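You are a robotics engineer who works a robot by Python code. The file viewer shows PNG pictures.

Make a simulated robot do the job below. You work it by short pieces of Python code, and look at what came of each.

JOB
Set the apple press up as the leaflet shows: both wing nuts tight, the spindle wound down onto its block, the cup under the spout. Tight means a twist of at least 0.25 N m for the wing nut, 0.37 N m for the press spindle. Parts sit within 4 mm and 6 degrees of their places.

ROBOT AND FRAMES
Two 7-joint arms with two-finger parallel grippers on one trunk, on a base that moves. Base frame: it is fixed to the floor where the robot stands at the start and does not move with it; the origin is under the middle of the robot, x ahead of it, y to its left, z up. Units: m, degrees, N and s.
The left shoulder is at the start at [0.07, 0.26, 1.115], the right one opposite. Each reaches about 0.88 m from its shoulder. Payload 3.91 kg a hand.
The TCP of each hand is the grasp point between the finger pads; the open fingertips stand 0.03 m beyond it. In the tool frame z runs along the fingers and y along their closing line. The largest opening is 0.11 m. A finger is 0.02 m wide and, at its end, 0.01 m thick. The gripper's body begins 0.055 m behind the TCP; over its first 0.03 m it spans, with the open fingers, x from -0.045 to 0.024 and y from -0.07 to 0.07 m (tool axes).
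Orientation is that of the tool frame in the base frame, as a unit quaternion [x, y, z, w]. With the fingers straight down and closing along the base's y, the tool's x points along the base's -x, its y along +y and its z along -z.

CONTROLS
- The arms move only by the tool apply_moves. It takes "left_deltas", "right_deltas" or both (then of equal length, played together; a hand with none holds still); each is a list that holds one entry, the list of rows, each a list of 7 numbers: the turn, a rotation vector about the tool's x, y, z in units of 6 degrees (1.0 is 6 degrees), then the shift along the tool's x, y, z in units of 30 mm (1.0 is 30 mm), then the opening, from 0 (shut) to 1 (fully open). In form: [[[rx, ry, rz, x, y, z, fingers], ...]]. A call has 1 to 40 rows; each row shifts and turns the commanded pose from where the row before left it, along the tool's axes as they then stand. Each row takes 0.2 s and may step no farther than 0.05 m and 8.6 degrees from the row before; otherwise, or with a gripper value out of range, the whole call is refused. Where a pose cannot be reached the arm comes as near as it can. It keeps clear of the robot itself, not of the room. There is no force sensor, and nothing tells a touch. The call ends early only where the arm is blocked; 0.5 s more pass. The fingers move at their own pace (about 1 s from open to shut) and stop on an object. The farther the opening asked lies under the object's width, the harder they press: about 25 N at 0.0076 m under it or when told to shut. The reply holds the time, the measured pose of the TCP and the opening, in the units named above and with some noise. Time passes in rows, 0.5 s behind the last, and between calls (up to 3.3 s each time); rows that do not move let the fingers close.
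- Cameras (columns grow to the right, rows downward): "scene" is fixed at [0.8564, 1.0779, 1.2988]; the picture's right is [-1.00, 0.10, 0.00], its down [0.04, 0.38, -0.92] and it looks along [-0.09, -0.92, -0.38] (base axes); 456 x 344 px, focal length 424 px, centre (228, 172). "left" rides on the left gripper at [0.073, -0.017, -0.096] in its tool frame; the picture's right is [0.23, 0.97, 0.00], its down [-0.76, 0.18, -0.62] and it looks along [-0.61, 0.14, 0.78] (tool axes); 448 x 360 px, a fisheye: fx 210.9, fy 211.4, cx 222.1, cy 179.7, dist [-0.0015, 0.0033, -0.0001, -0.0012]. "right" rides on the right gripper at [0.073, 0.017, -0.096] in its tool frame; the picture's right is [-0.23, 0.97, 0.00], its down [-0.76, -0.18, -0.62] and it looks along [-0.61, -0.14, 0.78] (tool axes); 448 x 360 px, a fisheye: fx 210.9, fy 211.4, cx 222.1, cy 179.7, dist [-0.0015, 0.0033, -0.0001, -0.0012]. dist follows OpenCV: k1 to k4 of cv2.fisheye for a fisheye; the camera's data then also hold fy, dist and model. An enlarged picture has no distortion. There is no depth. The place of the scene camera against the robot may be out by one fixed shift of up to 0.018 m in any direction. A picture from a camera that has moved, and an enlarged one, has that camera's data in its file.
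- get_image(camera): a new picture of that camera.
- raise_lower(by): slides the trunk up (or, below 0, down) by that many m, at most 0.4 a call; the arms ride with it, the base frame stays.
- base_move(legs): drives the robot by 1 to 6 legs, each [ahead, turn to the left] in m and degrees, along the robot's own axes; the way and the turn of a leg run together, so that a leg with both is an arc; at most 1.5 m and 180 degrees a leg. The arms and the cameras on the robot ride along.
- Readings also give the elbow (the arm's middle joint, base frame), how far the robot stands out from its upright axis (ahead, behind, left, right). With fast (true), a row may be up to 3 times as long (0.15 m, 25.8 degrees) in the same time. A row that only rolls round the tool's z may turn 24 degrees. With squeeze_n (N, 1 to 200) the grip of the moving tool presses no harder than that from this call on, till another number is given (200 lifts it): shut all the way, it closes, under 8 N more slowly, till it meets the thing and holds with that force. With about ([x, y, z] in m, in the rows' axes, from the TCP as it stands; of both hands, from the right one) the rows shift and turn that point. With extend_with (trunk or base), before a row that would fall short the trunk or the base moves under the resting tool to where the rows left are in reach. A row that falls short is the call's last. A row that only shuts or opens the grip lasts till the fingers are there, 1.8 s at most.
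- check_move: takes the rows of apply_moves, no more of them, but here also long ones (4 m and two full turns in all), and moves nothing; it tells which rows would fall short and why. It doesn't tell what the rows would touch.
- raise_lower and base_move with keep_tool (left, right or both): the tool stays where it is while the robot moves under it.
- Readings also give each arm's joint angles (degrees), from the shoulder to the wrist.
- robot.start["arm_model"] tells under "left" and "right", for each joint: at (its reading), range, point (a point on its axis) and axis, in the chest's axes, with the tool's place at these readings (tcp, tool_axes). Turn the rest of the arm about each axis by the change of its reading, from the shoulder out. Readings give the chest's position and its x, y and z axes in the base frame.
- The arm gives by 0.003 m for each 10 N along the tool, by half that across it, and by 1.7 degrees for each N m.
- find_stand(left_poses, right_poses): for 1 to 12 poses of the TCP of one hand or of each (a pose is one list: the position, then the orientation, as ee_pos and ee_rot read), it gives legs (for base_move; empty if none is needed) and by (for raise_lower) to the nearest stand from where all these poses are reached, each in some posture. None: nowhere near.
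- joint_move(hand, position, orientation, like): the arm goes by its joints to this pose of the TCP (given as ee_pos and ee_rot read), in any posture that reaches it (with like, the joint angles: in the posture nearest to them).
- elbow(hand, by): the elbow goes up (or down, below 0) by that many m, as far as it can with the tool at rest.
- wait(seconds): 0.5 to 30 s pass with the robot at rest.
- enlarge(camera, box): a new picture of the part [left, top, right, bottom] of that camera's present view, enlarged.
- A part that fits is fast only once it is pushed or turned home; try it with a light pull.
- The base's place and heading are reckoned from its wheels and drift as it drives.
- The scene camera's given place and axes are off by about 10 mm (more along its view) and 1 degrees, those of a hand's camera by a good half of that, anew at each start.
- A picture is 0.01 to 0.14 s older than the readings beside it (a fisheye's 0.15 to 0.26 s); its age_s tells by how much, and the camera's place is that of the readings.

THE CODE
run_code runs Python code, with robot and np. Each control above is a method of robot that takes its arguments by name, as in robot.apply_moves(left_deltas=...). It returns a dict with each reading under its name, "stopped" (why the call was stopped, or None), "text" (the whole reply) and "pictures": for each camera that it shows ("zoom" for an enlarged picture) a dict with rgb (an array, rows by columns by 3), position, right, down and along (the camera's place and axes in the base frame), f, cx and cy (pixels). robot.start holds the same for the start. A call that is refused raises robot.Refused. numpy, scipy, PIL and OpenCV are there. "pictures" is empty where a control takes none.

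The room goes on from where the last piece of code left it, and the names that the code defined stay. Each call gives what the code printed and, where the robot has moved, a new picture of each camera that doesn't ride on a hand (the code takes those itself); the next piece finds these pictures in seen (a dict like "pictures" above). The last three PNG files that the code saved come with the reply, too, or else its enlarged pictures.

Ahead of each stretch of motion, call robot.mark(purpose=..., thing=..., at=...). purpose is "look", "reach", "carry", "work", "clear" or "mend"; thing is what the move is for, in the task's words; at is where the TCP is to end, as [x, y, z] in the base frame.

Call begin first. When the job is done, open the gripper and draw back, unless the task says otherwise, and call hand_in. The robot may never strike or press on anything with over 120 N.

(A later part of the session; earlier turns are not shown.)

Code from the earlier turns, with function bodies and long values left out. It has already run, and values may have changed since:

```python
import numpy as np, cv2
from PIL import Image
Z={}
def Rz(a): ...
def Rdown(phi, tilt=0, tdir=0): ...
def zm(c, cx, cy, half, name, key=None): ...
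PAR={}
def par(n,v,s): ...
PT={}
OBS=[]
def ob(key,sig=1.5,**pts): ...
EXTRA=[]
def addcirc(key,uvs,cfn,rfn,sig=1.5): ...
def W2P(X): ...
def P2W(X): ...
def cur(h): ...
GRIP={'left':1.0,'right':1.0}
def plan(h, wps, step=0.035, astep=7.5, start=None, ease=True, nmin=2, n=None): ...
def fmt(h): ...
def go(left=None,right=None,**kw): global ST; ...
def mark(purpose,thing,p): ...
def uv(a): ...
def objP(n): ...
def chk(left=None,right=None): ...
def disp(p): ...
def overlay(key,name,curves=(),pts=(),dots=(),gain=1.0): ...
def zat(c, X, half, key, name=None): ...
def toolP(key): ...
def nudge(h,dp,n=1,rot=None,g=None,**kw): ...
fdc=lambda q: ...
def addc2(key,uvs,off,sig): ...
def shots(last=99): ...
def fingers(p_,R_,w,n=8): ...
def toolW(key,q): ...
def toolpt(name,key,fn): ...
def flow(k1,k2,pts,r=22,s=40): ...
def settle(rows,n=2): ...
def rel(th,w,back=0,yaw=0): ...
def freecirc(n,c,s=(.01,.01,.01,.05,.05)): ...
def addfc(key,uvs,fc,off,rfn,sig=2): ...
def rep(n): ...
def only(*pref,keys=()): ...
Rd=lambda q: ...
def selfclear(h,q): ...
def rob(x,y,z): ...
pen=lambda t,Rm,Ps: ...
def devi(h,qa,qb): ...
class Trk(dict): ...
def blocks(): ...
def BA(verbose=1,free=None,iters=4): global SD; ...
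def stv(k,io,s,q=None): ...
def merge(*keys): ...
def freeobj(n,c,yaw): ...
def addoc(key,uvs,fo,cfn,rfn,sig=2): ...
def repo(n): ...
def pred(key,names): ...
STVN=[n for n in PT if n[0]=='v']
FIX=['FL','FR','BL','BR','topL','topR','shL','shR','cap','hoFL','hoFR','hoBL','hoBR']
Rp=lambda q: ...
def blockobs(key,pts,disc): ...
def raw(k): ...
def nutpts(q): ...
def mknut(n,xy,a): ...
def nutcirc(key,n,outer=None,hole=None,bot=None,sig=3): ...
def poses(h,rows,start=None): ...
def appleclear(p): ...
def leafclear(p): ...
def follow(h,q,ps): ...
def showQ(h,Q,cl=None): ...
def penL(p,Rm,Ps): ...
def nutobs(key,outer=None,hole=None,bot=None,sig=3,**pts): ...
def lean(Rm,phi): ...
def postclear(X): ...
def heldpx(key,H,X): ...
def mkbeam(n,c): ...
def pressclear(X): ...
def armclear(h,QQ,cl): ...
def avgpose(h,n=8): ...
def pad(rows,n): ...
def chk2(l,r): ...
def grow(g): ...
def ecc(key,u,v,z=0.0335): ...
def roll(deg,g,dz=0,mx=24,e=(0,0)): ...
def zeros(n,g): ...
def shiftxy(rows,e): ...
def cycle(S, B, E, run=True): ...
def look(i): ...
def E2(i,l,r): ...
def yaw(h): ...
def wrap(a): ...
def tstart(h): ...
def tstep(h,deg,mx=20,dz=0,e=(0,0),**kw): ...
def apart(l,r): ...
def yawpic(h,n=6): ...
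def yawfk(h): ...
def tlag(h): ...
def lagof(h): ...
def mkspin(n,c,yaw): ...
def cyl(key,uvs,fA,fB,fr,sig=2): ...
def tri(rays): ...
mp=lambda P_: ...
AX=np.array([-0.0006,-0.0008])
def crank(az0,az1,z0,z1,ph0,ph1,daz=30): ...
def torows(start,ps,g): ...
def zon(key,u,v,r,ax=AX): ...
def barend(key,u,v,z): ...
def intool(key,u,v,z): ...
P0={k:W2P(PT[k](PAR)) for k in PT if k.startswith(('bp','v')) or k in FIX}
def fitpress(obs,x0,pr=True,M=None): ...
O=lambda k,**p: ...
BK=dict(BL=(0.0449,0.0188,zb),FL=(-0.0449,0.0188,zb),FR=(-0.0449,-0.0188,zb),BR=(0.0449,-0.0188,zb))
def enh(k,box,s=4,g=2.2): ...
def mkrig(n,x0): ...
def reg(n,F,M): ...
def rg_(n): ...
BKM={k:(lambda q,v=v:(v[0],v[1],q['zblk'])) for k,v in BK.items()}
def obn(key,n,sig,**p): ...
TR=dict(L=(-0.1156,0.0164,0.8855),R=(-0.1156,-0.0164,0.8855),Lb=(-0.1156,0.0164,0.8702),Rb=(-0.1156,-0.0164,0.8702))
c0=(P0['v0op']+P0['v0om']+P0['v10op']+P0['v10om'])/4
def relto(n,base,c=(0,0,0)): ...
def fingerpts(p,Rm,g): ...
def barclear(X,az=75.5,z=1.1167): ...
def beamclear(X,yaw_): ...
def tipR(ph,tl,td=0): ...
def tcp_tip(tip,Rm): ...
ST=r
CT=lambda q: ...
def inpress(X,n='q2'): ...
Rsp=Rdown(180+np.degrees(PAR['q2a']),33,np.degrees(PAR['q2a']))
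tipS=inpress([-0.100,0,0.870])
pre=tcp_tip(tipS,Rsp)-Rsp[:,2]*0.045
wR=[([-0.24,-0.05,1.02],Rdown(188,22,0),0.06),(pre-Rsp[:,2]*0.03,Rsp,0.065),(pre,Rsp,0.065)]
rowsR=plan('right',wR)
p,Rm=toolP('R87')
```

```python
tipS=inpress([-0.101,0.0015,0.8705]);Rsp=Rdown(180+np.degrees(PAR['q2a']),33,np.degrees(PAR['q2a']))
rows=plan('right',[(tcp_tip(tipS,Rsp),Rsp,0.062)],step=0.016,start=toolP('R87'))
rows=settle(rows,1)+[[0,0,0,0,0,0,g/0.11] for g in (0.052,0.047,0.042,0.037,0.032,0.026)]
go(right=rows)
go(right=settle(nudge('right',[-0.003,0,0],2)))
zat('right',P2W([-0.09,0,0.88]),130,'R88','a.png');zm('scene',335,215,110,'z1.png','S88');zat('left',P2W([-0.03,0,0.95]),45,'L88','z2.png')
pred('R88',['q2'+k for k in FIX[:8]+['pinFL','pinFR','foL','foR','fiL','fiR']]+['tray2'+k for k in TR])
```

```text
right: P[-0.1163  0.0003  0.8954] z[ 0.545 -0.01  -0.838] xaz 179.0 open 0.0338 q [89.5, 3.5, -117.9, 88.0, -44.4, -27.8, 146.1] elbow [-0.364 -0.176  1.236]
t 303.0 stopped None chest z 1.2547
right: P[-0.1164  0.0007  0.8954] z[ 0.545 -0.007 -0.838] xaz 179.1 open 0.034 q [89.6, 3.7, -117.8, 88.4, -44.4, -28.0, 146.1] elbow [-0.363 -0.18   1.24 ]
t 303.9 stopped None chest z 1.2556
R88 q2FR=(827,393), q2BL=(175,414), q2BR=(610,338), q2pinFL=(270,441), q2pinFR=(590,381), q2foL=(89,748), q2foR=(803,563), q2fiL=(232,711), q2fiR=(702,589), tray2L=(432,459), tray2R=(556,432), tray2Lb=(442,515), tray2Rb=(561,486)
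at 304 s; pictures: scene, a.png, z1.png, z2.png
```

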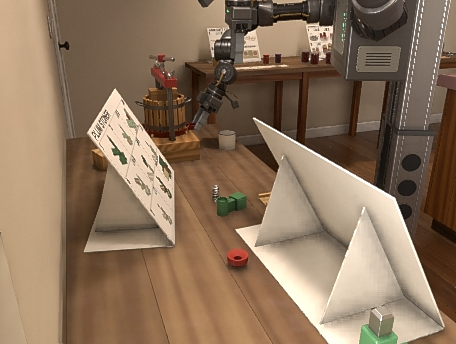

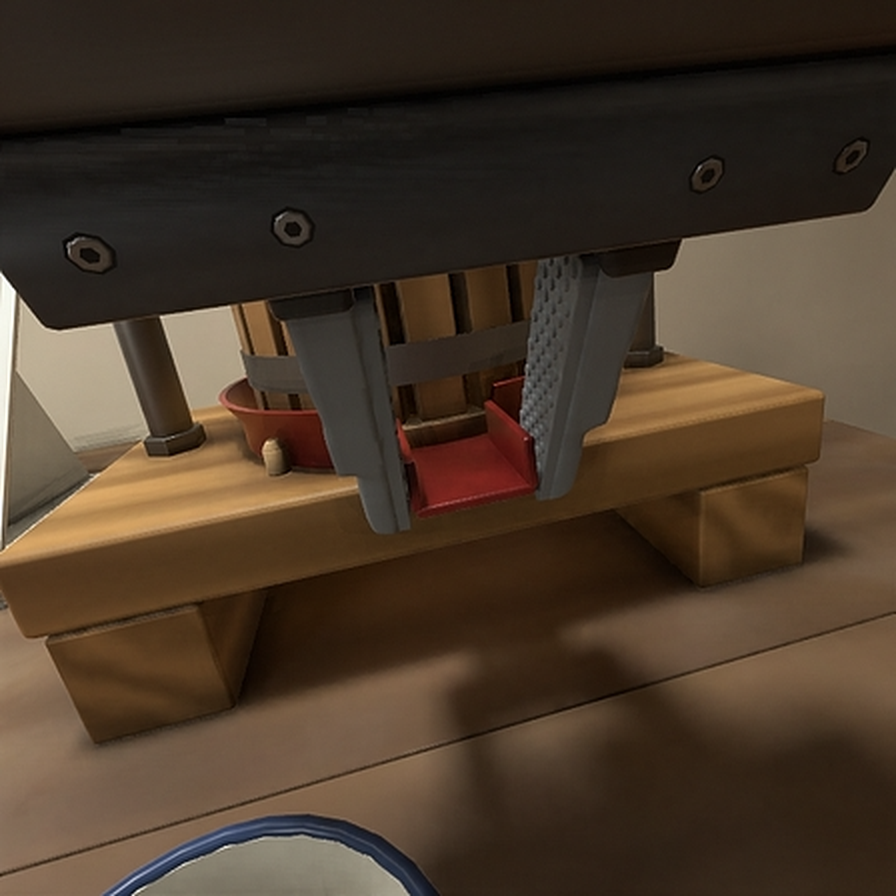

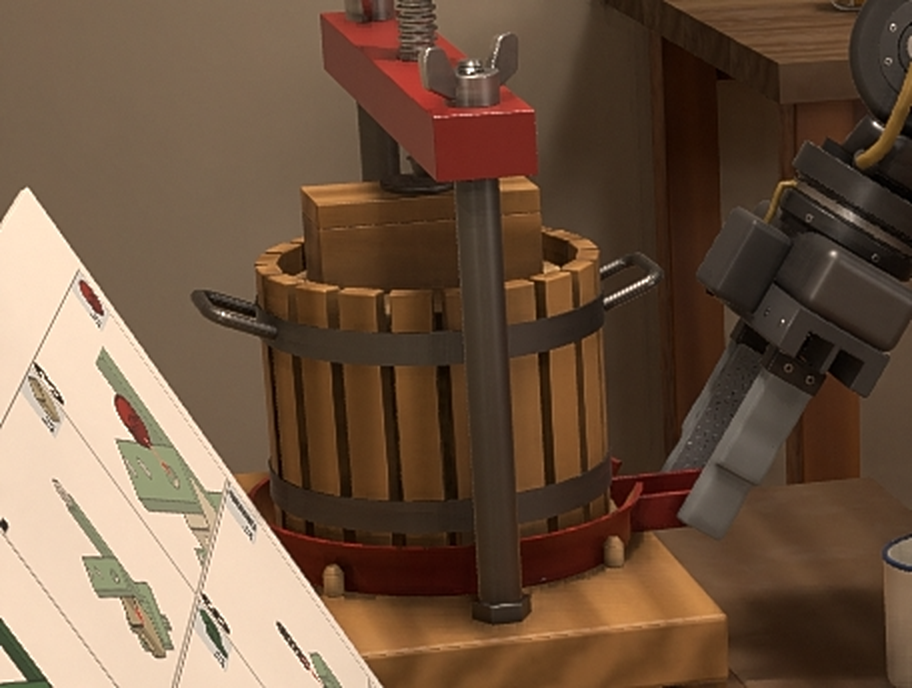

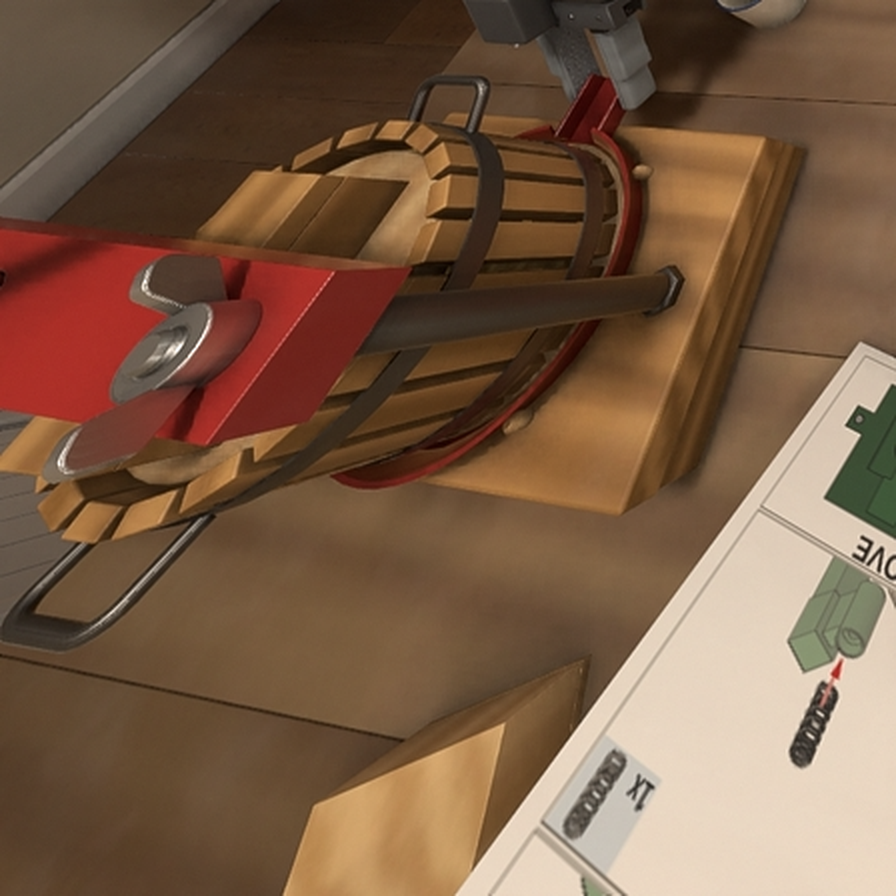

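```python
zm('scene',332,195,62,'a.png','S88b');zat('left',P2W([0.0,0,1.0]),36,'L88b','z1.png');zat('right',P2W([-0.09,0,0.878]),75,'R88b','z2.png')
V3=mkrig('bask3',[2,-1,0]);reg('bask3',V3,{k:P0[k] for k in STVN});K3=mkrig('blk3',[4,-1,0]);reg('blk3',K3,BKM);T3=mkrig('tray3',[2,-1,-1]);reg('tray3',T3,TR)
pred('S88b',['bask3'+n for n in STVN if n[-2]=='o']+['blk3'+k for k in BK]);pred('L88b',['bask3'+n for n in STVN if n[-2]=='o']+['blk3'+k for k in BK]+['q2bpLtF','q2bpLtB','q2bpLbF','q2topL']);pred('R88b',['tray3'+k for k in TR]+['q2pinFL','q2pinFR','q2fiL','q2fiR'])
```

```text
S88b bask3v10op=(126,366), bask3v10om=(115,352), bask3v11op=(166,384), bask3v11om=(134,371), bask3v12op=(233,397), bask3v12om=(182,388), bask3v13op=(320,404), bask3v13om=(255,400), bask3v14op=(418,404), bask3v14om=(346,405), bask3v15op=(516,397), bask3v15om=(445,403), bask3v16op=(603,384), bask3v16om=(541,394), bask3v17op=(670,366), bask3v17om=(623,380), bask3v18op=(710,346), bask3v18om=(683,361), bask3v19op=(721,325), bask3v19om=(716,340), bask3v0op=(703,306), bask3v0om=(719,320), bask3v1op=(659,290), bask3v1om=(694,301), bask3v2op=(593,279), bask3v2om=(643,286), bask3v3op=(511,273), bask3v3om=(572,276), bask3v4op=(422,273), bask3v4om=(488,272), bask3v5op=(332,279), bask3v5om=(397,274), bask3v6op=(249,290), bask3v6om=(308,281), bask3v7op=(181,306), bask3v7om=(229,294), bask3v8op=(135,325), bask3v8om=(166,311), bask3v9op=(115,346), bask3v9om=(127,331), blk3BL=(227,243), blk3FL=(620,214), blk3FR=(583,184), blk3BR=(199,212)
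L88b bask3v10op=(110,505), bask3v10om=(75,498), bask3v11op=(178,486), bask3v11om=(126,503), bask3v12op=(257,439), bask3v12om=(198,476), bask3v13op=(336,373), bask3v13om=(279,423), bask3v14op=(403,299), bask3v14om=(355,354), bask3v15op=(452,227), bask3v15om=(418,280), bask3v16op=(482,164), bask3v16om=(462,209), bask3v17op=(492,114), bask3v17om=(486,150), bask3v18op=(485,79), bask3v18om=(492,103), bask3v19op=(463,59), bask3v19om=(481,72), bask3v0op=(429,54), bask3v0om=(455,56), bask3v1op=(384,65), bask3v1om=(418,56), bask3v2op=(330,90), bask3v2om=(370,70), bask3v3op=(271,130), bask3v3om=(315,100), bask3v4op=(210,183), bask3v4om=(255,143), bask3v5op=(150,246), bask3v5om=(193,199), bask3v6op=(99,317), bask3v6om=(135,265), bask3v7op=(63,388), bask3v7om=(87,336), bask3v8op=(50,450), bask3v8om=(57,406), bask3v9op=(65,492), bask3v9om=(51,463), blk3BL=(91,435), blk3FL=(358,110), blk3FR=(286,105), blk3BR=(4,421), q2bpLtF=(374,213), q2bpLtB=(237,398), q2bpLbF=(456,210), q2topL=(171,300)
R88b tray3L=(336,476), tray3R=(615,420), tray3Lb=(359,597), tray3Rb=(627,539), q2pinFL=(48,424), q2pinFR=(741,294)
at 304 s; pictures: a.png, z1.png, z2.png
```

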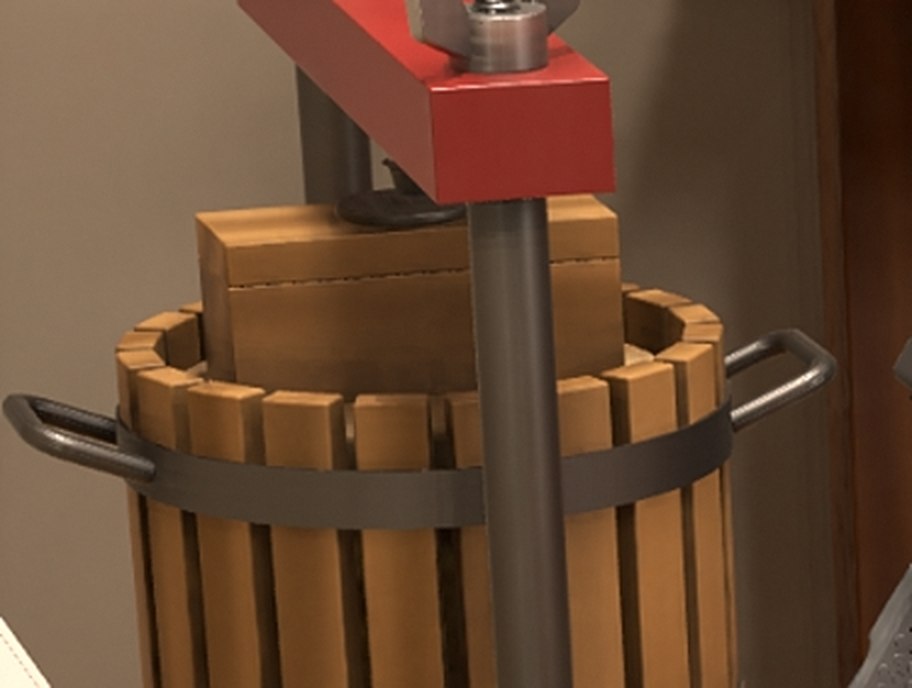

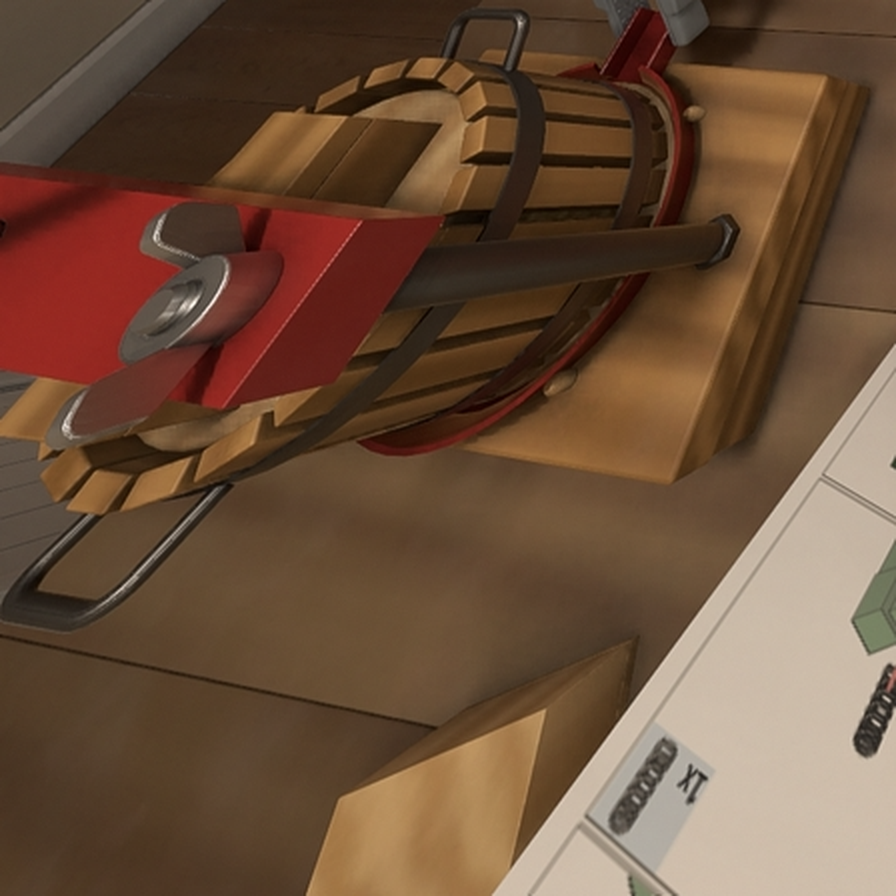

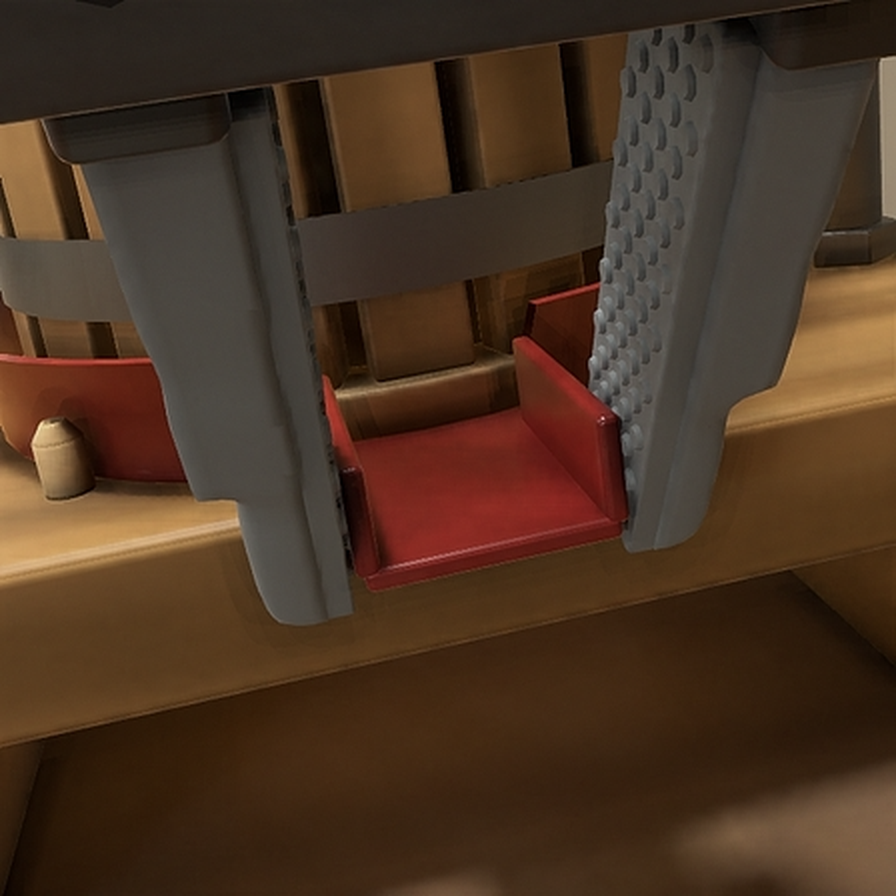

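```python
obn('S88b','blk3',2,BL=(225,247),FL=(617,218),FR=(591,195),BR=(195,214));obn('S88b','q2',2,bpLtB=(431,90),bpLtF=(609,80),bpLbB=(437,203),bpLbF=(615,191))
obn('S88b','bask3',3,v12om=(187,390),v12op=(241,400),v13om=(263,402),v13op=(330,406),v14om=(355,406),v14op=(428,406),v15om=(450,404),v16op=(609,388),v17om=(627,381),v17op=(674,368),v18om=(687,363),v18op=(713,347))
obn('L88b','blk3',2.5,FL=(346,118),FR=(273,112));obn('L88b','q2',2.5,bpLtF=(361,221),bpLtB=(225,408),bpLbF=(443,216),FL=(829,75),BL=(669,483))
obn('L88b','bask3',3,v10op=(103,513),v10om=(66,506),v11op=(170,496),v11om=(119,511),v16op=(474,168),v17om=(478,155),v17op=(486,116),v18om=(486,107),v18op=(479,80))
obn('R88b','tray3',3,L=(343,470),R=(616,416),Lb=(368,589),Rb=(625,533));obn('R88b','q2',3,pinFL=(54,420))
obn('R88','q2',2,FR=(824,391),foL=(96,744),foR=(803,561),fiL=(233,707),fiR=(701,586))
EXTRA.append(lambda q:np.array([(q['tray3x']-q['q2x'])/0.0012,(q['tray3y']-q['q2y'])/0.0012]))
BA(0);BA();rg_('q2')
print('tray',relto('tray3','q2'),'spout',relto('tray3','q2',(-0.1156,0,0))[0],'basket',relto('bask3','q2',c0),'block',relto('blk3','q2'))
```

```text
rms 0.77
L1base fiR [-3.8 -0.1]
R1base fiR [3.8 0.1]
R1base hobFR [0.4 5. ]
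R21c bkBR [-4.7 -6. ]
L28n n1Eml [13.9 21. ]
L70 k0FL [  0.6 -15.6]
R70 bpRtF [-15.7   8.7]
L45 k0BR [-5.1  4.2]
L45 k0BL [  8.2 -14.6]
S88b blk3FR [-8.2 -8.6]
rms 0.77
q2 [ 1.8 -0.9 -0.7] sd [0.73 0.89 0.11]
tray (array([0.6, 0.1]), np.float64(-0.0)) spout [-115.     0.2] basket (array([0.8, 0.2]), np.float64(1.4)) block (array([3., 2.]), np.float64(0.2))
at 304 s; pictures: none, as the robot has not moved
```

```python
qa=np.degrees(PAR['q2a']);Rk=Rdown(180+qa,50,qa);tipK=inpress([-0.029,0,1.007]);preK=tcp_tip(tipK,Rk)-Rk[:,2]*0.05
p0,R0=cur('right');G0=GRIP['right'];GRIP['right']=0.056/0.11
wR=[(p0-R0[:,2]*0.05+[-0.003,0,0],None,None),([-0.158,0.001,1.01],Rdown(180+qa,42,qa),None),([-0.125,0.0,1.062],Rk,None),(preK,Rk,None)]
rowsR=plan('right',wR,step=0.03);GRIP['right']=G0
def hclear(X): return np.hypot(np.hypot(max(0,-0.094-X[0]),max(0,abs(X[1])-0.028)),X[2]-0.977)-0.003
print(np.round([min(hclear(X) for X in np.vstack([fingerpts(p,Rm,0.056),[p+Rm@np.array([-0.045,0,z]) for z in(-0.055,-0.09)]])) for p,Rm in poses('right',rowsR)],3))
if chk(right=rowsR+[[0,0,0,0,0,0.05/0.03,0.5]]):
    mark('clear','tray',p0-R0[:,2]*0.05)
    go(right=grow(0.056))
    mark('mend','pressing block, off centre',tcp_tip(tipK,Rk))
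    go(right=settle(rowsR))
    zat('right',P2W([-0.04,0,0.99]),90,'R89','a.png');zm('scene',350,190,85,'z1.png','S89')
    pred('R89',['bask3'+n for n in STVN]+['blk3'+k for k in BK]+['q2'+k for k in FIX[:8]+['pinFL','pinFR']]+['tray3'+k for k in TR])
```

```text
[0.02  0.035 0.051 0.039 0.033 0.043 0.054 0.056 0.054 0.051]
CHK every row is in reach
right: P[-0.1192  0.0027  0.8961] z[ 0.544 -0.007 -0.839] xaz 179.1 open 0.0558 q [89.6, 3.6, -117.7, 88.8, -44.7, -28.2, 146.5] elbow [-0.364 -0.179  1.24 ]
t 304.8 stopped None chest z 1.2549
right: P[-0.0901  0.0037  1.0614] z[ 0.765 -0.007 -0.644] xaz 179.2 open 0.0558 q [102.6, 8.2, -109.7, 100.7, -48.6, -36.6, 151.8] elbow [-0.384 -0.199  1.328]
t 307.3 stopped None chest z 1.2552
R89 bask3v10ip=(354,246), bask3v10im=(396,236), bask3v10op=(352,240), bask3v10om=(393,231), bask3v11ip=(306,261), bask3v11im=(346,248), bask3v11op=(298,257), bask3v11om=(337,244), bask3v12ip=(262,280), bask3v12im=(298,264), bask3v12op=(248,278), bask3v12om=(284,262), bask3v13ip=(225,302), bask3v13im=(255,283), bask3v13op=(204,302), bask3v13om=(235,284), bask3v14ip=(199,326), bask3v14im=(220,305), bask3v14op=(172,329), bask3v14om=(194,309), bask3v15ip=(191,350), bask3v15im=(196,330), bask3v15op=(158,358), bask3v15om=(166,337), bask3v16ip=(205,372), bask3v16im=(191,354), bask3v16op=(170,385), bask3v16om=(159,365), bask3v17ip=(248,387), bask3v17im=(210,375), bask3v17op=(215,405), bask3v17om=(179,391), bask3v18ip=(316,392), bask3v18im=(257,389), bask3v18op=(294,412), bask3v18om=(233,408), bask3v19ip=(402,382), bask3v19im=(329,391), bask3v19op=(396,402), bask3v19om=(320,411), bask3v0ip=(488,360), bask3v0im=(417,380), bask3v0op=(500,376), bask3v0om=(425,397), bask3v1ip=(558,331), bask3v1im=(501,356), bask3v1op=(584,341), bask3v1om=(525,368), bask3v2ip=(602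,300), bask3v2im=(567,326), bask3v2op=(634,303), bask3v2om=(600,331), bask3v3ip=(618,272), bask3v3im=(606,295), bask3v3op=(651,271), bask3v3om=(642,294), bask3v4ip=(610,250), bask3v4im=(618,268), bask3v4op=(640,246), bask3v4om=(650,263), bask3v5ip=(585,235), bask3v5im=(607,247), bask3v5op=(610,229), bask3v5om=(633,241), bask3v6ip=(548,227), bask3v6im=(579,233), bask3v6op=(567,220), bask3v6om=(599,226), bask3v7ip=(504,224), bask3v7im=(541,226), bask3v7op=(517,217), bask3v7om=(554,219), bask3v8ip=(455,227), bask3v8im=(496,225), bask3v8op=(463,220), bask3v8om=(503,218), bask3v9ip=(405,234), bask3v9im=(447,228), bask3v9op=(408,228), bask3v9om=(449,222), blk3BL=(309,182), blk3FL=(323,242), blk3FR=(479,207), blk3BR=(414,159), q2BL=(87,616), q2BR=(727,433), q2shR=(711,32), q2pinFR=(772,761)
at 307 s; pictures: scene, a.png, z1.png
```

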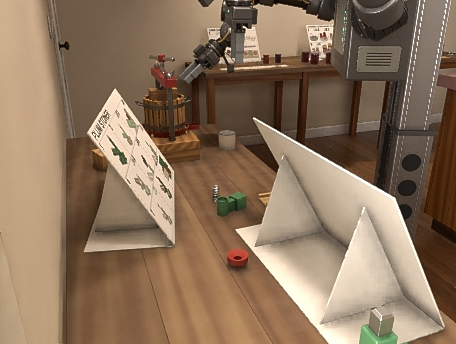

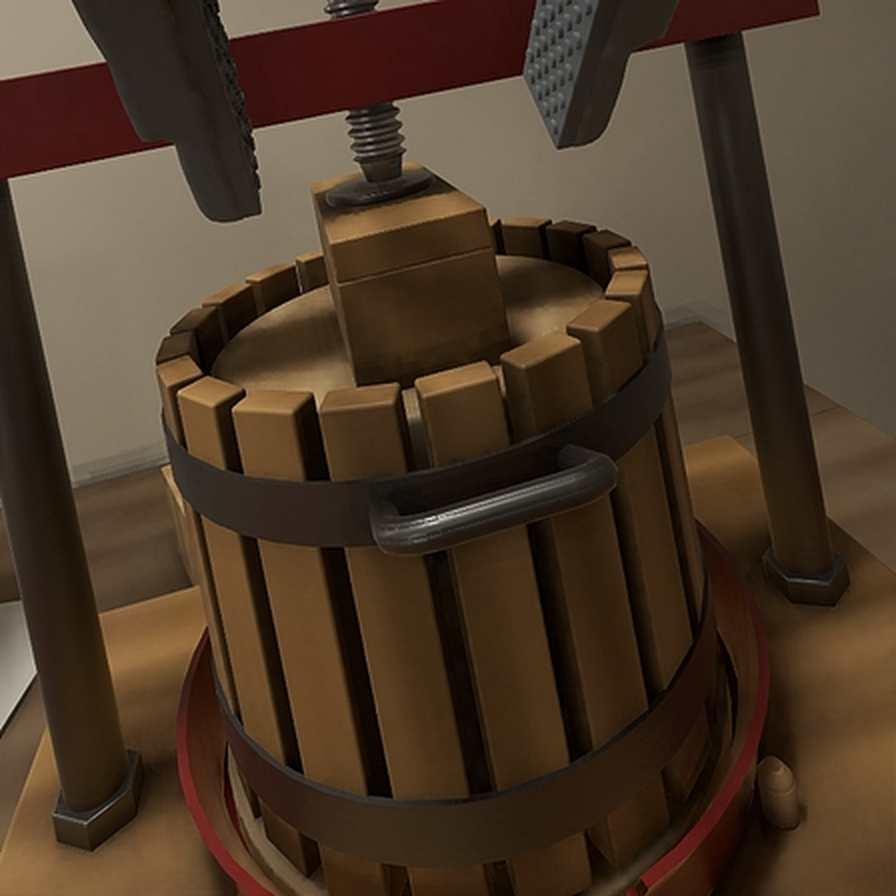

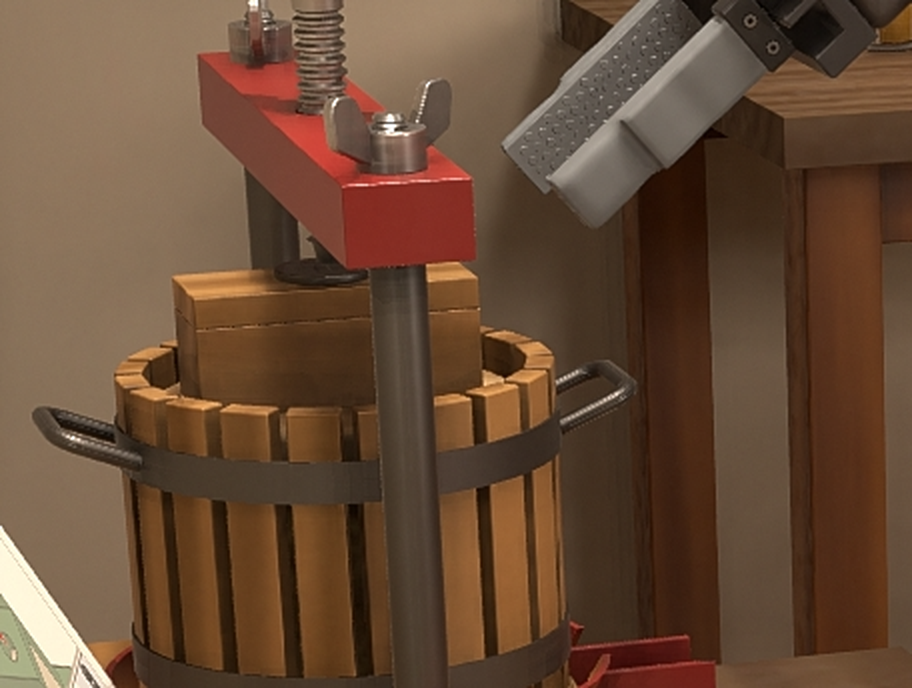

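```python
OBS[:]=[o for o in OBS if not(o[0]=='S88b' and o[1]=='blk3FR')]
obn('R89','blk3',2,BL=(310,183),FL=(329,242),FR=(485,208),BR=(417,160));obn('R89','q2',2,BR=(730,435),pinFR=(774,761))
obn('R89','bask3',3,v19om=(323,412),v19op=(401,403),v0om=(426,398),v0op=(500,377),v1om=(524,368),v1op=(583,341),v18om=(235,408),v18op=(297,412),v17om=(181,391),v17op=(215,405))
cyl('R89',[(687,45),(778,565),(743,35),(833,560)],PT['q2shR'],lambda q:PT['q2shR'](q)-[0,0,0.17],lambda q:q['postr'],2) if par('postr',0.009,0.001) is None else 0
cyl('R89',[(8,180),(122,765),(0,520),(60,810)][:2]+[(0,490),(62,815)],PT['q2shL'],lambda q:PT['q2shL'](q)-[0,0,0.17],lambda q:q['postr'],3)
BA(0);BA();rg_('q2');print(PAR['postr'])
print('tray',relto('tray3','q2'),'basket',relto('bask3','q2',c0),'block',relto('blk3','q2'))
zat('right',P2W([0,0,1.02]),25,'R89z','a.png');p,Rm=toolP('R89');print(np.round(p,4),np.round(Rm[:,2],3),np.round(Rm[:,1],3))
ax3=inpress(np.r_[AX,0])
overlay('R89z','z1.png',[np.array([P2W(np.r_[ax3[:2]+0.0048*uv(a)[:2],1.0227]) for a in range(0,360,15)]),np.array([P2W(inpress(np.r_[0.0159*uv(a)[:2],1.0215],'blk3')) for a in range(0,360,6)])],gain=1.8)
```

```text
rms 0.76
L1base fiR [-3.8 -0.1]
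R1base fiR [3.8 0.1]
R1base hobFR [0.4 5.1]
R21c bkBR [-4.7 -6. ]
L28n n1Eml [13.9 21. ]
L70 k0FL [  0.6 -15.6]
R70 bpRtF [-15.7   8.7]
R80 k1BR [7.5 3. ]
L45 k0BR [-5.1  4.2]
L45 k0BL [  8.2 -14.6]
rms 0.76
q2 [ 1.9 -0.8 -0.7] sd [0.73 0.89 0.11]
0.008141087237403827
tray (array([0.6, 0.1]), np.float64(-0.0)) basket (array([1. , 0.1]), np.float64(1.6)) block (array([3.2, 1.2]), np.float64(0.9))
[-0.0893  0.0024  1.0607] [ 0.764 -0.01  -0.645] [0.014 1.    0.001]
at 307 s; pictures: a.png, z1.png
```

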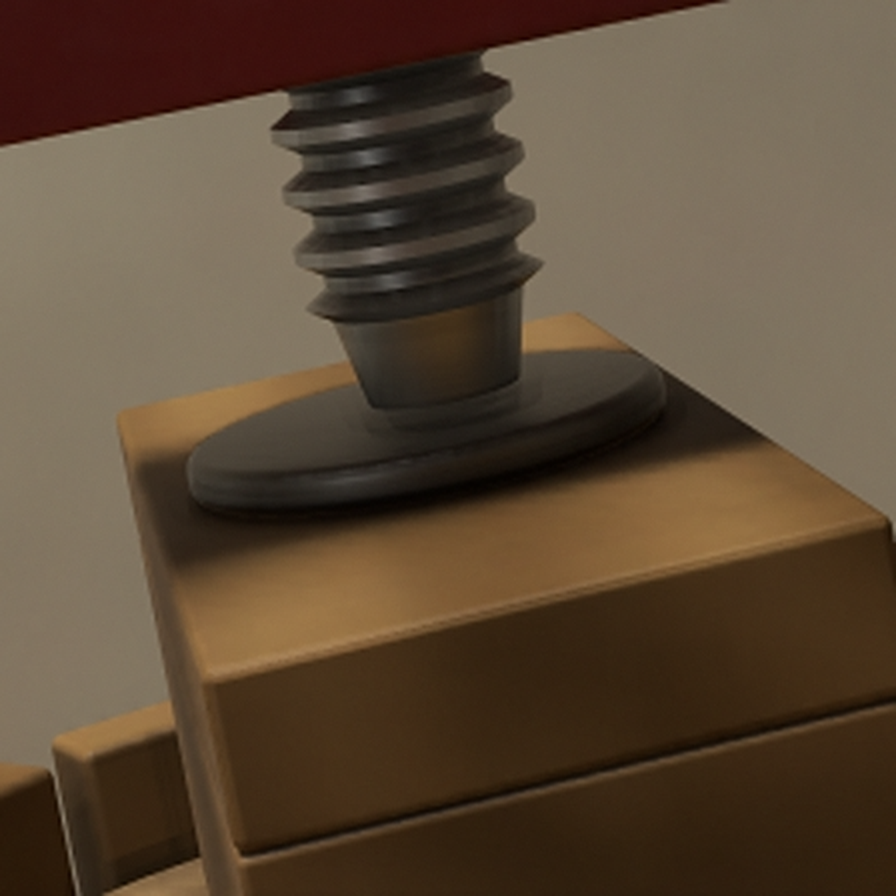

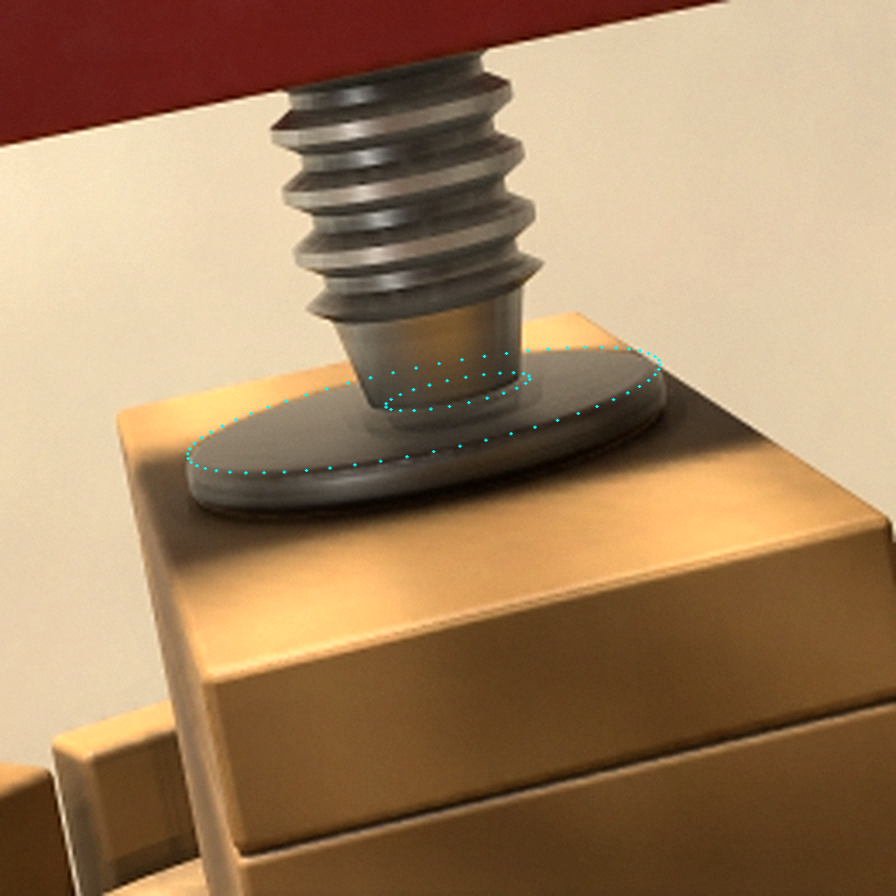

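```python
qa=np.degrees(PAR['q2a']);Rk=Rdown(180+qa,50,qa);tipK=inpress([-0.028,0,1.007])
rows=plan('right',[(tcp_tip(tipK,Rk),Rk,0.054)],step=0.018,start=toolP('R89'))
go(right=settle(rows))
zat('right',P2W([-0.03,0,1.0]),70,'R90','a.png');zm('scene',345,190,70,'z1.png','S90')
pred('R90',['bask3'+n for n in STVN if n[-2]=='o']+['blk3'+k for k in BK])
```

```text
right: P[-0.0507  0.0004  1.0264] z[ 0.769 -0.007 -0.639] xaz 179.8 open 0.0547 q [98.1, 5.7, -112.3, 89.9, -40.1, -34.4, 142.1] elbow [-0.375 -0.187  1.295]
t 308.8 stopped None chest z 1.2526
R90 bask3v10op=(332,410), bask3v10om=(408,394), bask3v11op=(231,435), bask3v11om=(305,416), bask3v12op=(134,465), bask3v12om=(205,443), bask3v13op=(47,499), bask3v13om=(110,474), bask3v14om=(26,509), bask3v17op=(21,632), bask3v18op=(179,633), bask3v18om=(55,635), bask3v19op=(397,606), bask3v19om=(233,629), bask3v0op=(622,555), bask3v0om=(459,594), bask3v1op=(797,494), bask3v1om=(676,539), bask3v2op=(894,439), bask3v2om=(831,478), bask3v4op=(885,372), bask3v5op=(819,359), bask3v5om=(870,367), bask3v6op=(734,356), bask3v6om=(798,357), bask3v7op=(639,361), bask3v7om=(709,356), bask3v8op=(538,372), bask3v8om=(612,363), bask3v9op=(435,389), bask3v9om=(511,376), blk3BL=(252,286), blk3FL=(261,304), blk3FR=(583,242), blk3BR=(448,248)
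at 309 s; pictures: scene, a.png, z1.png
```

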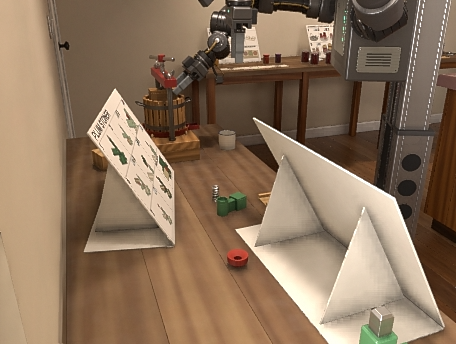

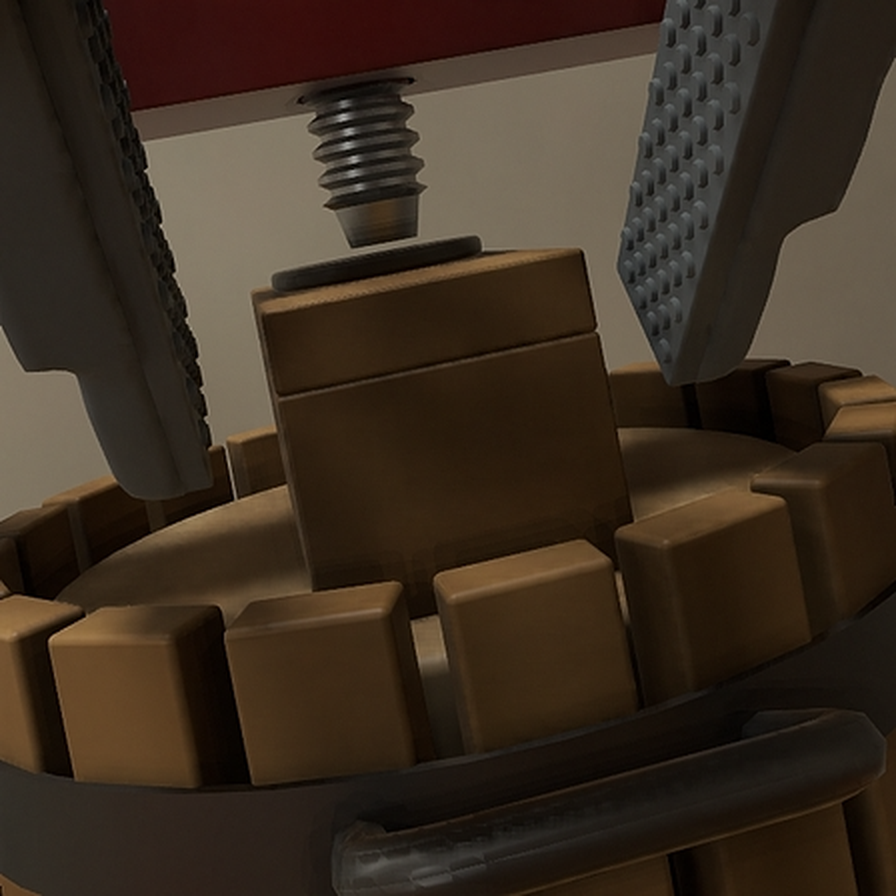

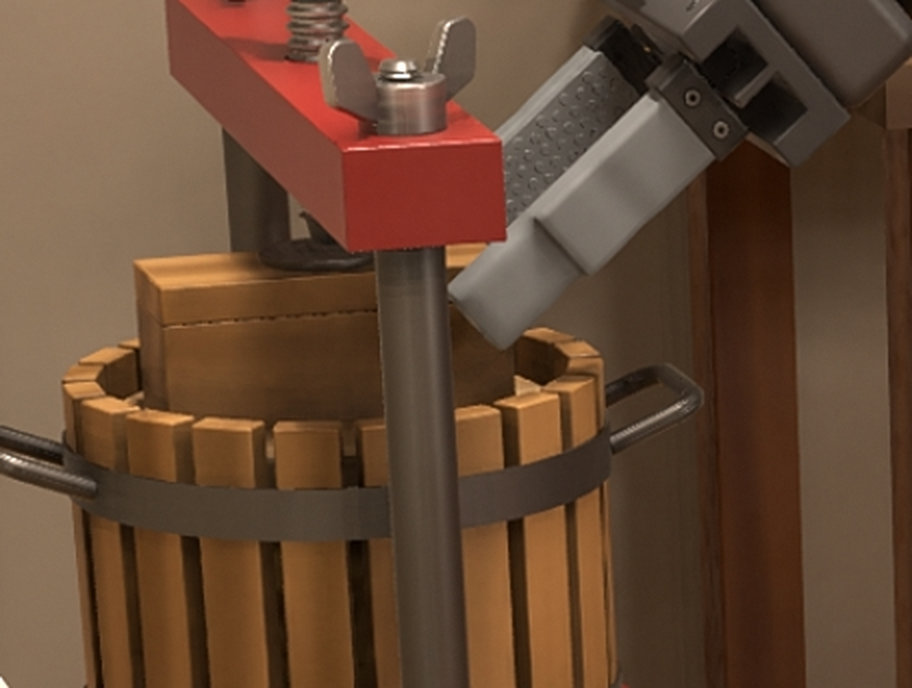

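```python
obn('R90','blk3',2,BL=(251,291),FL=(261,311),FR=(583,249));obn('R90','bask3',4,v19om=(230,630),v19op=(397,606),v0om=(445,597),v0op=(615,558),v18om=(52,638),v18op=(178,636))
BA(0);p,Rm=toolP('R90');tip=p+Rm[:,2]*0.025;rel=Rz(-qa)@(tip-[PAR['q2x'],PAR['q2y'],0]);print(np.round(rel*1000,1),np.degrees(np.arctan2(Rm[1,1],Rm[0,1]))-90-qa,relto('blk3','q2'))
rows=nudge('right',[0,-rel[1],0],1,g=0.046)+grow(0.040)+grow(0.033)+zeros(1,0.033)
GRIP['right']=0.033/0.11
rows+=nudge('right',[-0.0032,0,0],2)
go(right=settle(rows))
zat('right',P2W([-0.03,0,1.0]),70,'R91','a.png');zm('scene',332,195,62,'z1.png','S91')
```

```text
rms 0.76
[ -32.6    0.3 1009.4] 0.33488377830274885 (array([3.1, 1.1]), np.float64(0.9))
right: P[-0.0531  0.0007  1.0266] z[ 0.77  -0.006 -0.638] xaz 179.9 open 0.0378 q [98.5, 5.8, -113.1, 90.7, -39.7, -34.6, 142.7] elbow [-0.374 -0.188  1.298]
t 311.0 stopped None chest z 1.2556
at 311 s; pictures: scene, a.png, z1.png
```

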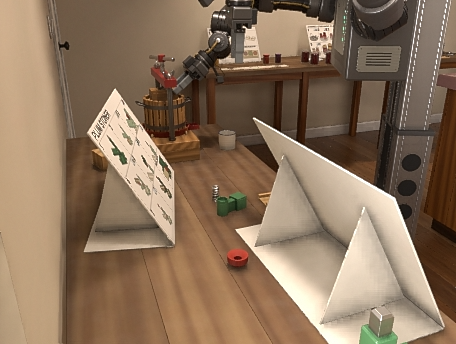

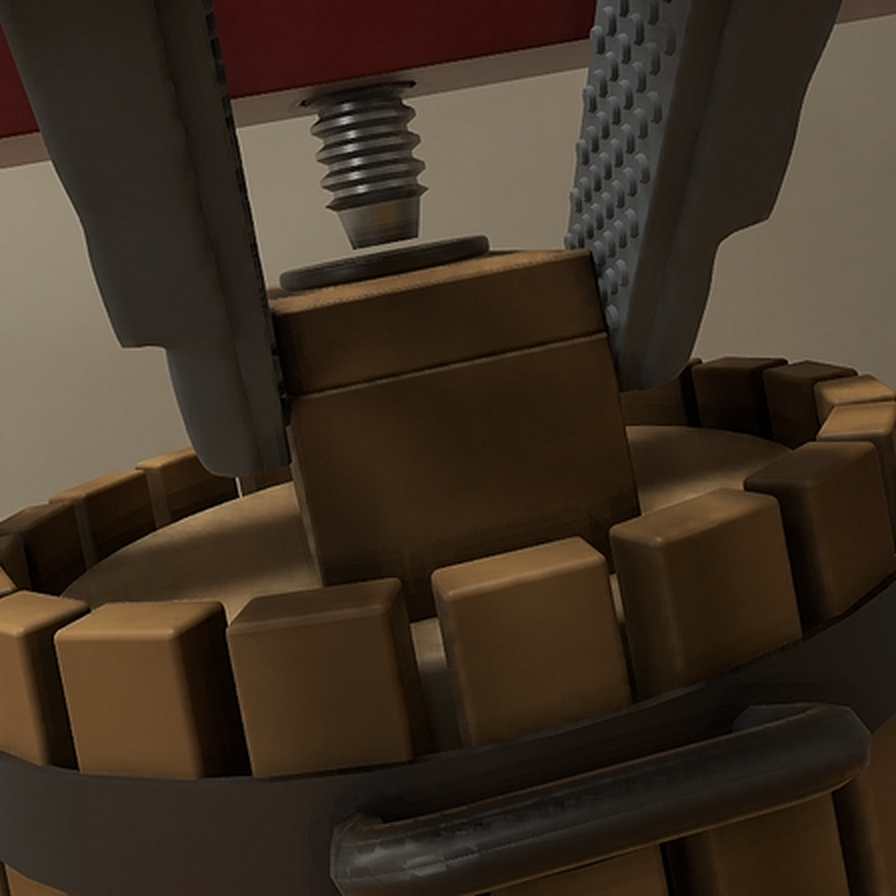

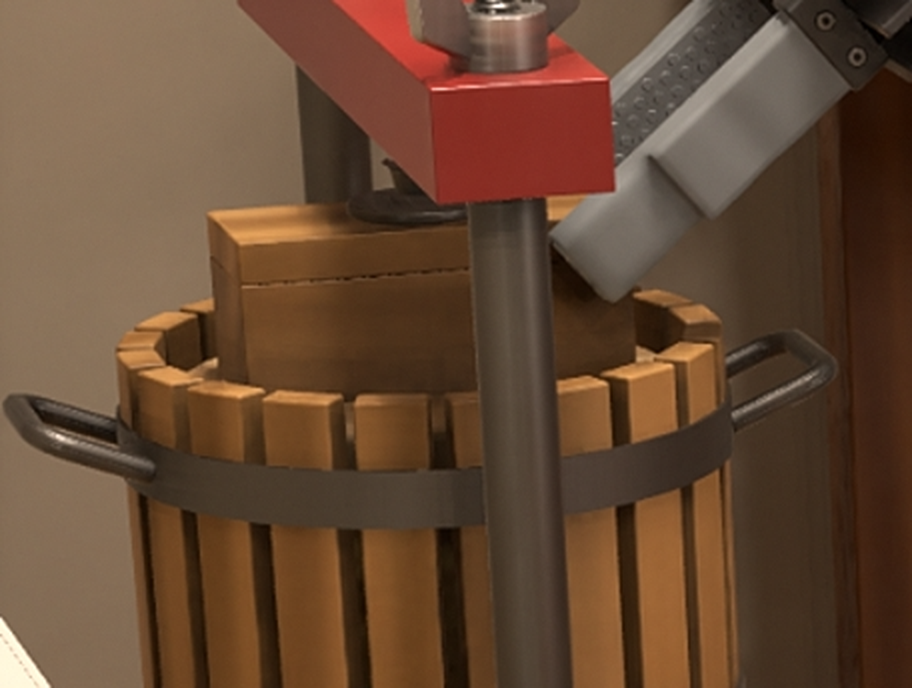

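```python
cc,_=objP('cu');Rc_=Rdown(186,28,0);cross=np.array([cc[0],cc[1],0.840]);pC=cross-Rc_[:,2]*0.015
p0,R0=cur('right');G0=GRIP['right'];GRIP['right']=0.056/0.11
wR=[(p0-R0[:,2]*0.04,None,None),([-0.15,0.012,1.045],Rdown(181,42,0),0.07),([-0.225,0.045,0.96],Rdown(185,30,0),0.088),(pC-Rc_[:,2]*0.045,Rc_,0.088),(pC,Rc_,0.088)]
rowsR=plan('right',wR,step=0.03);GRIP['right']=G0
print(np.round([min(hclear(X) for X in np.vstack([fingerpts(p,Rm,0.07),[p+Rm@np.array([-0.045,0,z]) for z in(-0.055,-0.09)]])) for p,Rm in poses('right',rowsR)],3))
print(np.round(follow('right',np.array(ST['right_joint angles']),poses('right',rowsR))[-1]))
if chk(right=rowsR):
    mark('clear','pressing block',p0-R0[:,2]*0.04)
    go(right=grow(0.056))
    mark('reach','cup',pC)
    go(right=settle(rowsR))
    zat('right',P2W([cc[0],cc[1],0.84]),130,'R92','a.png');zm('scene',430,265,75,'z1.png','S92')
    pred('R92',['q2'+k for k in FIX[:8]+['pinFL','pinFR','foL','foR','fiL','fiR']]+['tray3'+k for k in TR])
```

```text
[0.029 0.044 0.044 0.046 0.058 0.064 0.075 0.091 0.106 0.121 0.125 0.125
 0.12  0.118]
[  81.    3. -112.  101.  -58.  -40.  151.]
CHK every row is in reach
right: P[-0.053   0.0007  1.0263] z[ 0.769 -0.006 -0.639] xaz 179.9 open 0.0557 q [98.4, 5.7, -113.1, 90.6, -39.7, -34.6, 142.7] elbow [-0.374 -0.188  1.298]
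t 311.8 stopped None chest z 1.2556
right: P[-0.2085  0.0537  0.8534] z[ 0.466  0.002 -0.885] xaz -173.8 open 0.088 q [84.3, 0.9, -117.7, 100.4, -53.5, -36.9, 153.3] elbow [-0.359 -0.159  1.204]
t 315.3 stopped None chest z 1.2558
R92 q2FL=(226,275), q2FR=(792,224), q2BL=(288,241), q2BR=(636,211), q2pinFL=(392,227), q2pinFR=(618,207), q2foL=(267,414), q2foR=(760,360), q2fiL=(355,405), q2fiR=(681,369), tray3L=(498,217), tray3R=(579,211), tray3Lb=(499,258), tray3Rb=(578,250)
at 315 s; pictures: scene, a.png, z1.png
```

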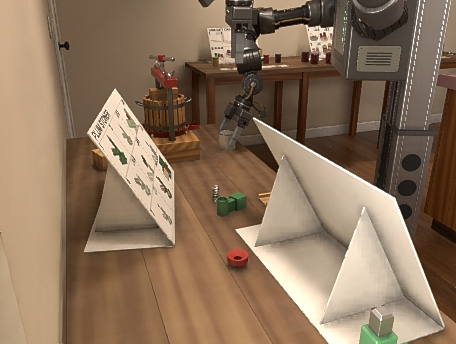

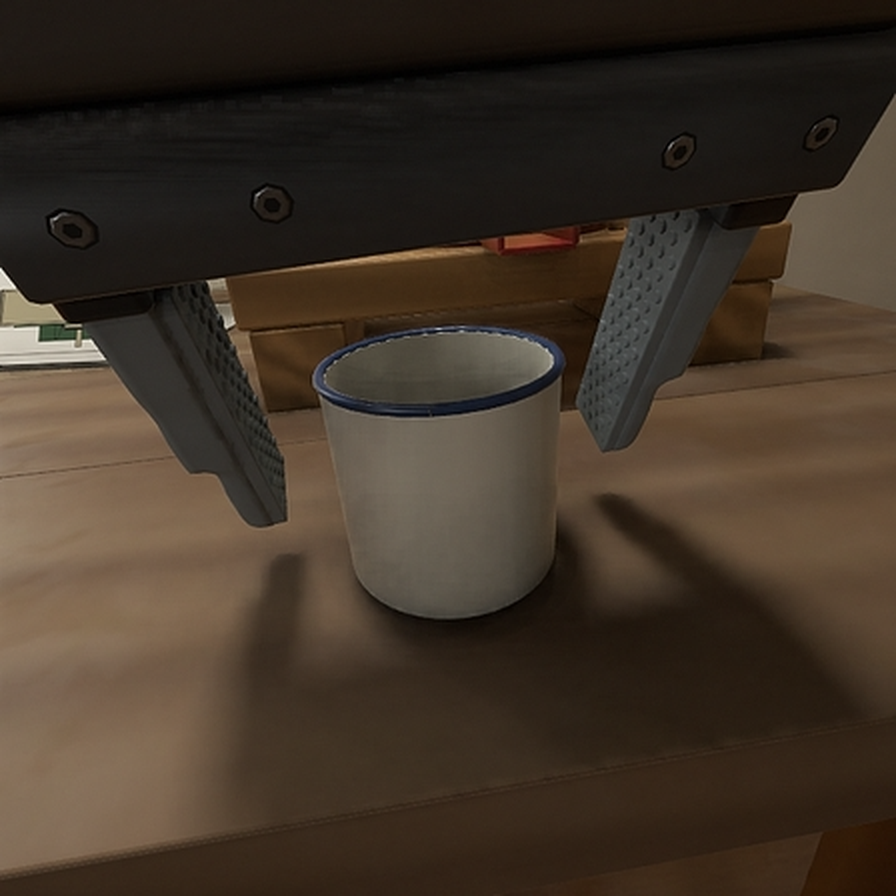

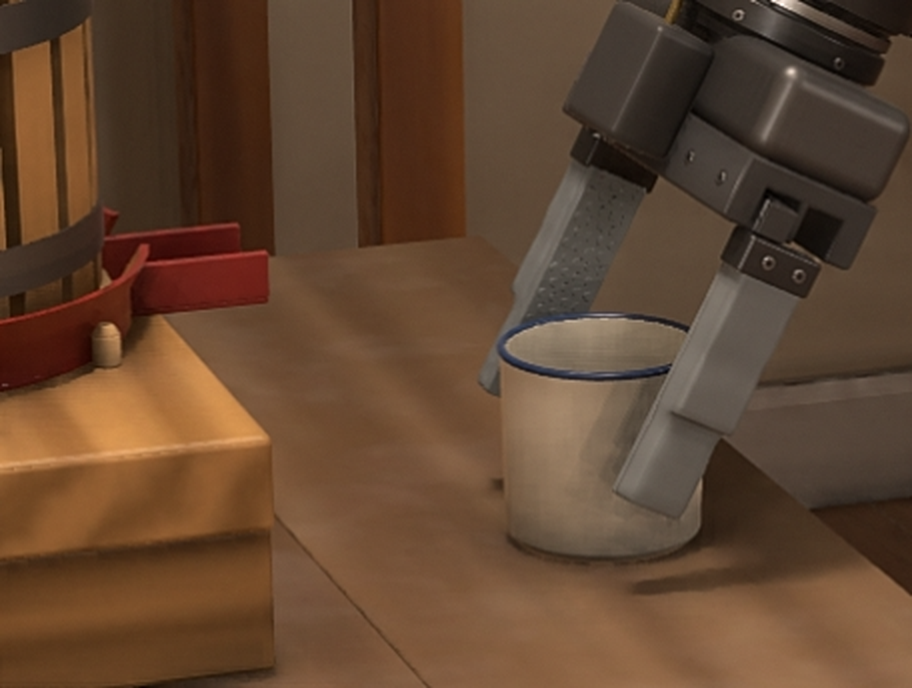

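```python
print(fmt('right'), GRIP)
import inspect
```

```text
right: P[-0.2085  0.0537  0.8534] z[ 0.466  0.002 -0.885] xaz -173.8 open 0.088 q [84.3, 0.9, -117.7, 100.4, -53.5, -36.9, 153.3] elbow [-0.359 -0.159  1.204] {'left': 0.4545454545454546, 'right': 0.7999999999999999}
at 315 s; pictures: none, as the robot has not moved
```

```python
print(CT(PAR), W2P(CT(PAR)), PAR['cuR'])
z=zat('left',P2W([-0.16,0.02,0.85]),60,'L93','a.png')
z=zm('scene',430,265,75,'b.png','S93')
Image.fromarray(disp(Z['R92'])).save('c.png')
```

```text
[ 0.7337 -0.3518  0.8578] [-0.2043  0.0533  0.8578] 0.03093915000865539
at 315 s; pictures: a.png, b.png, c.png
```

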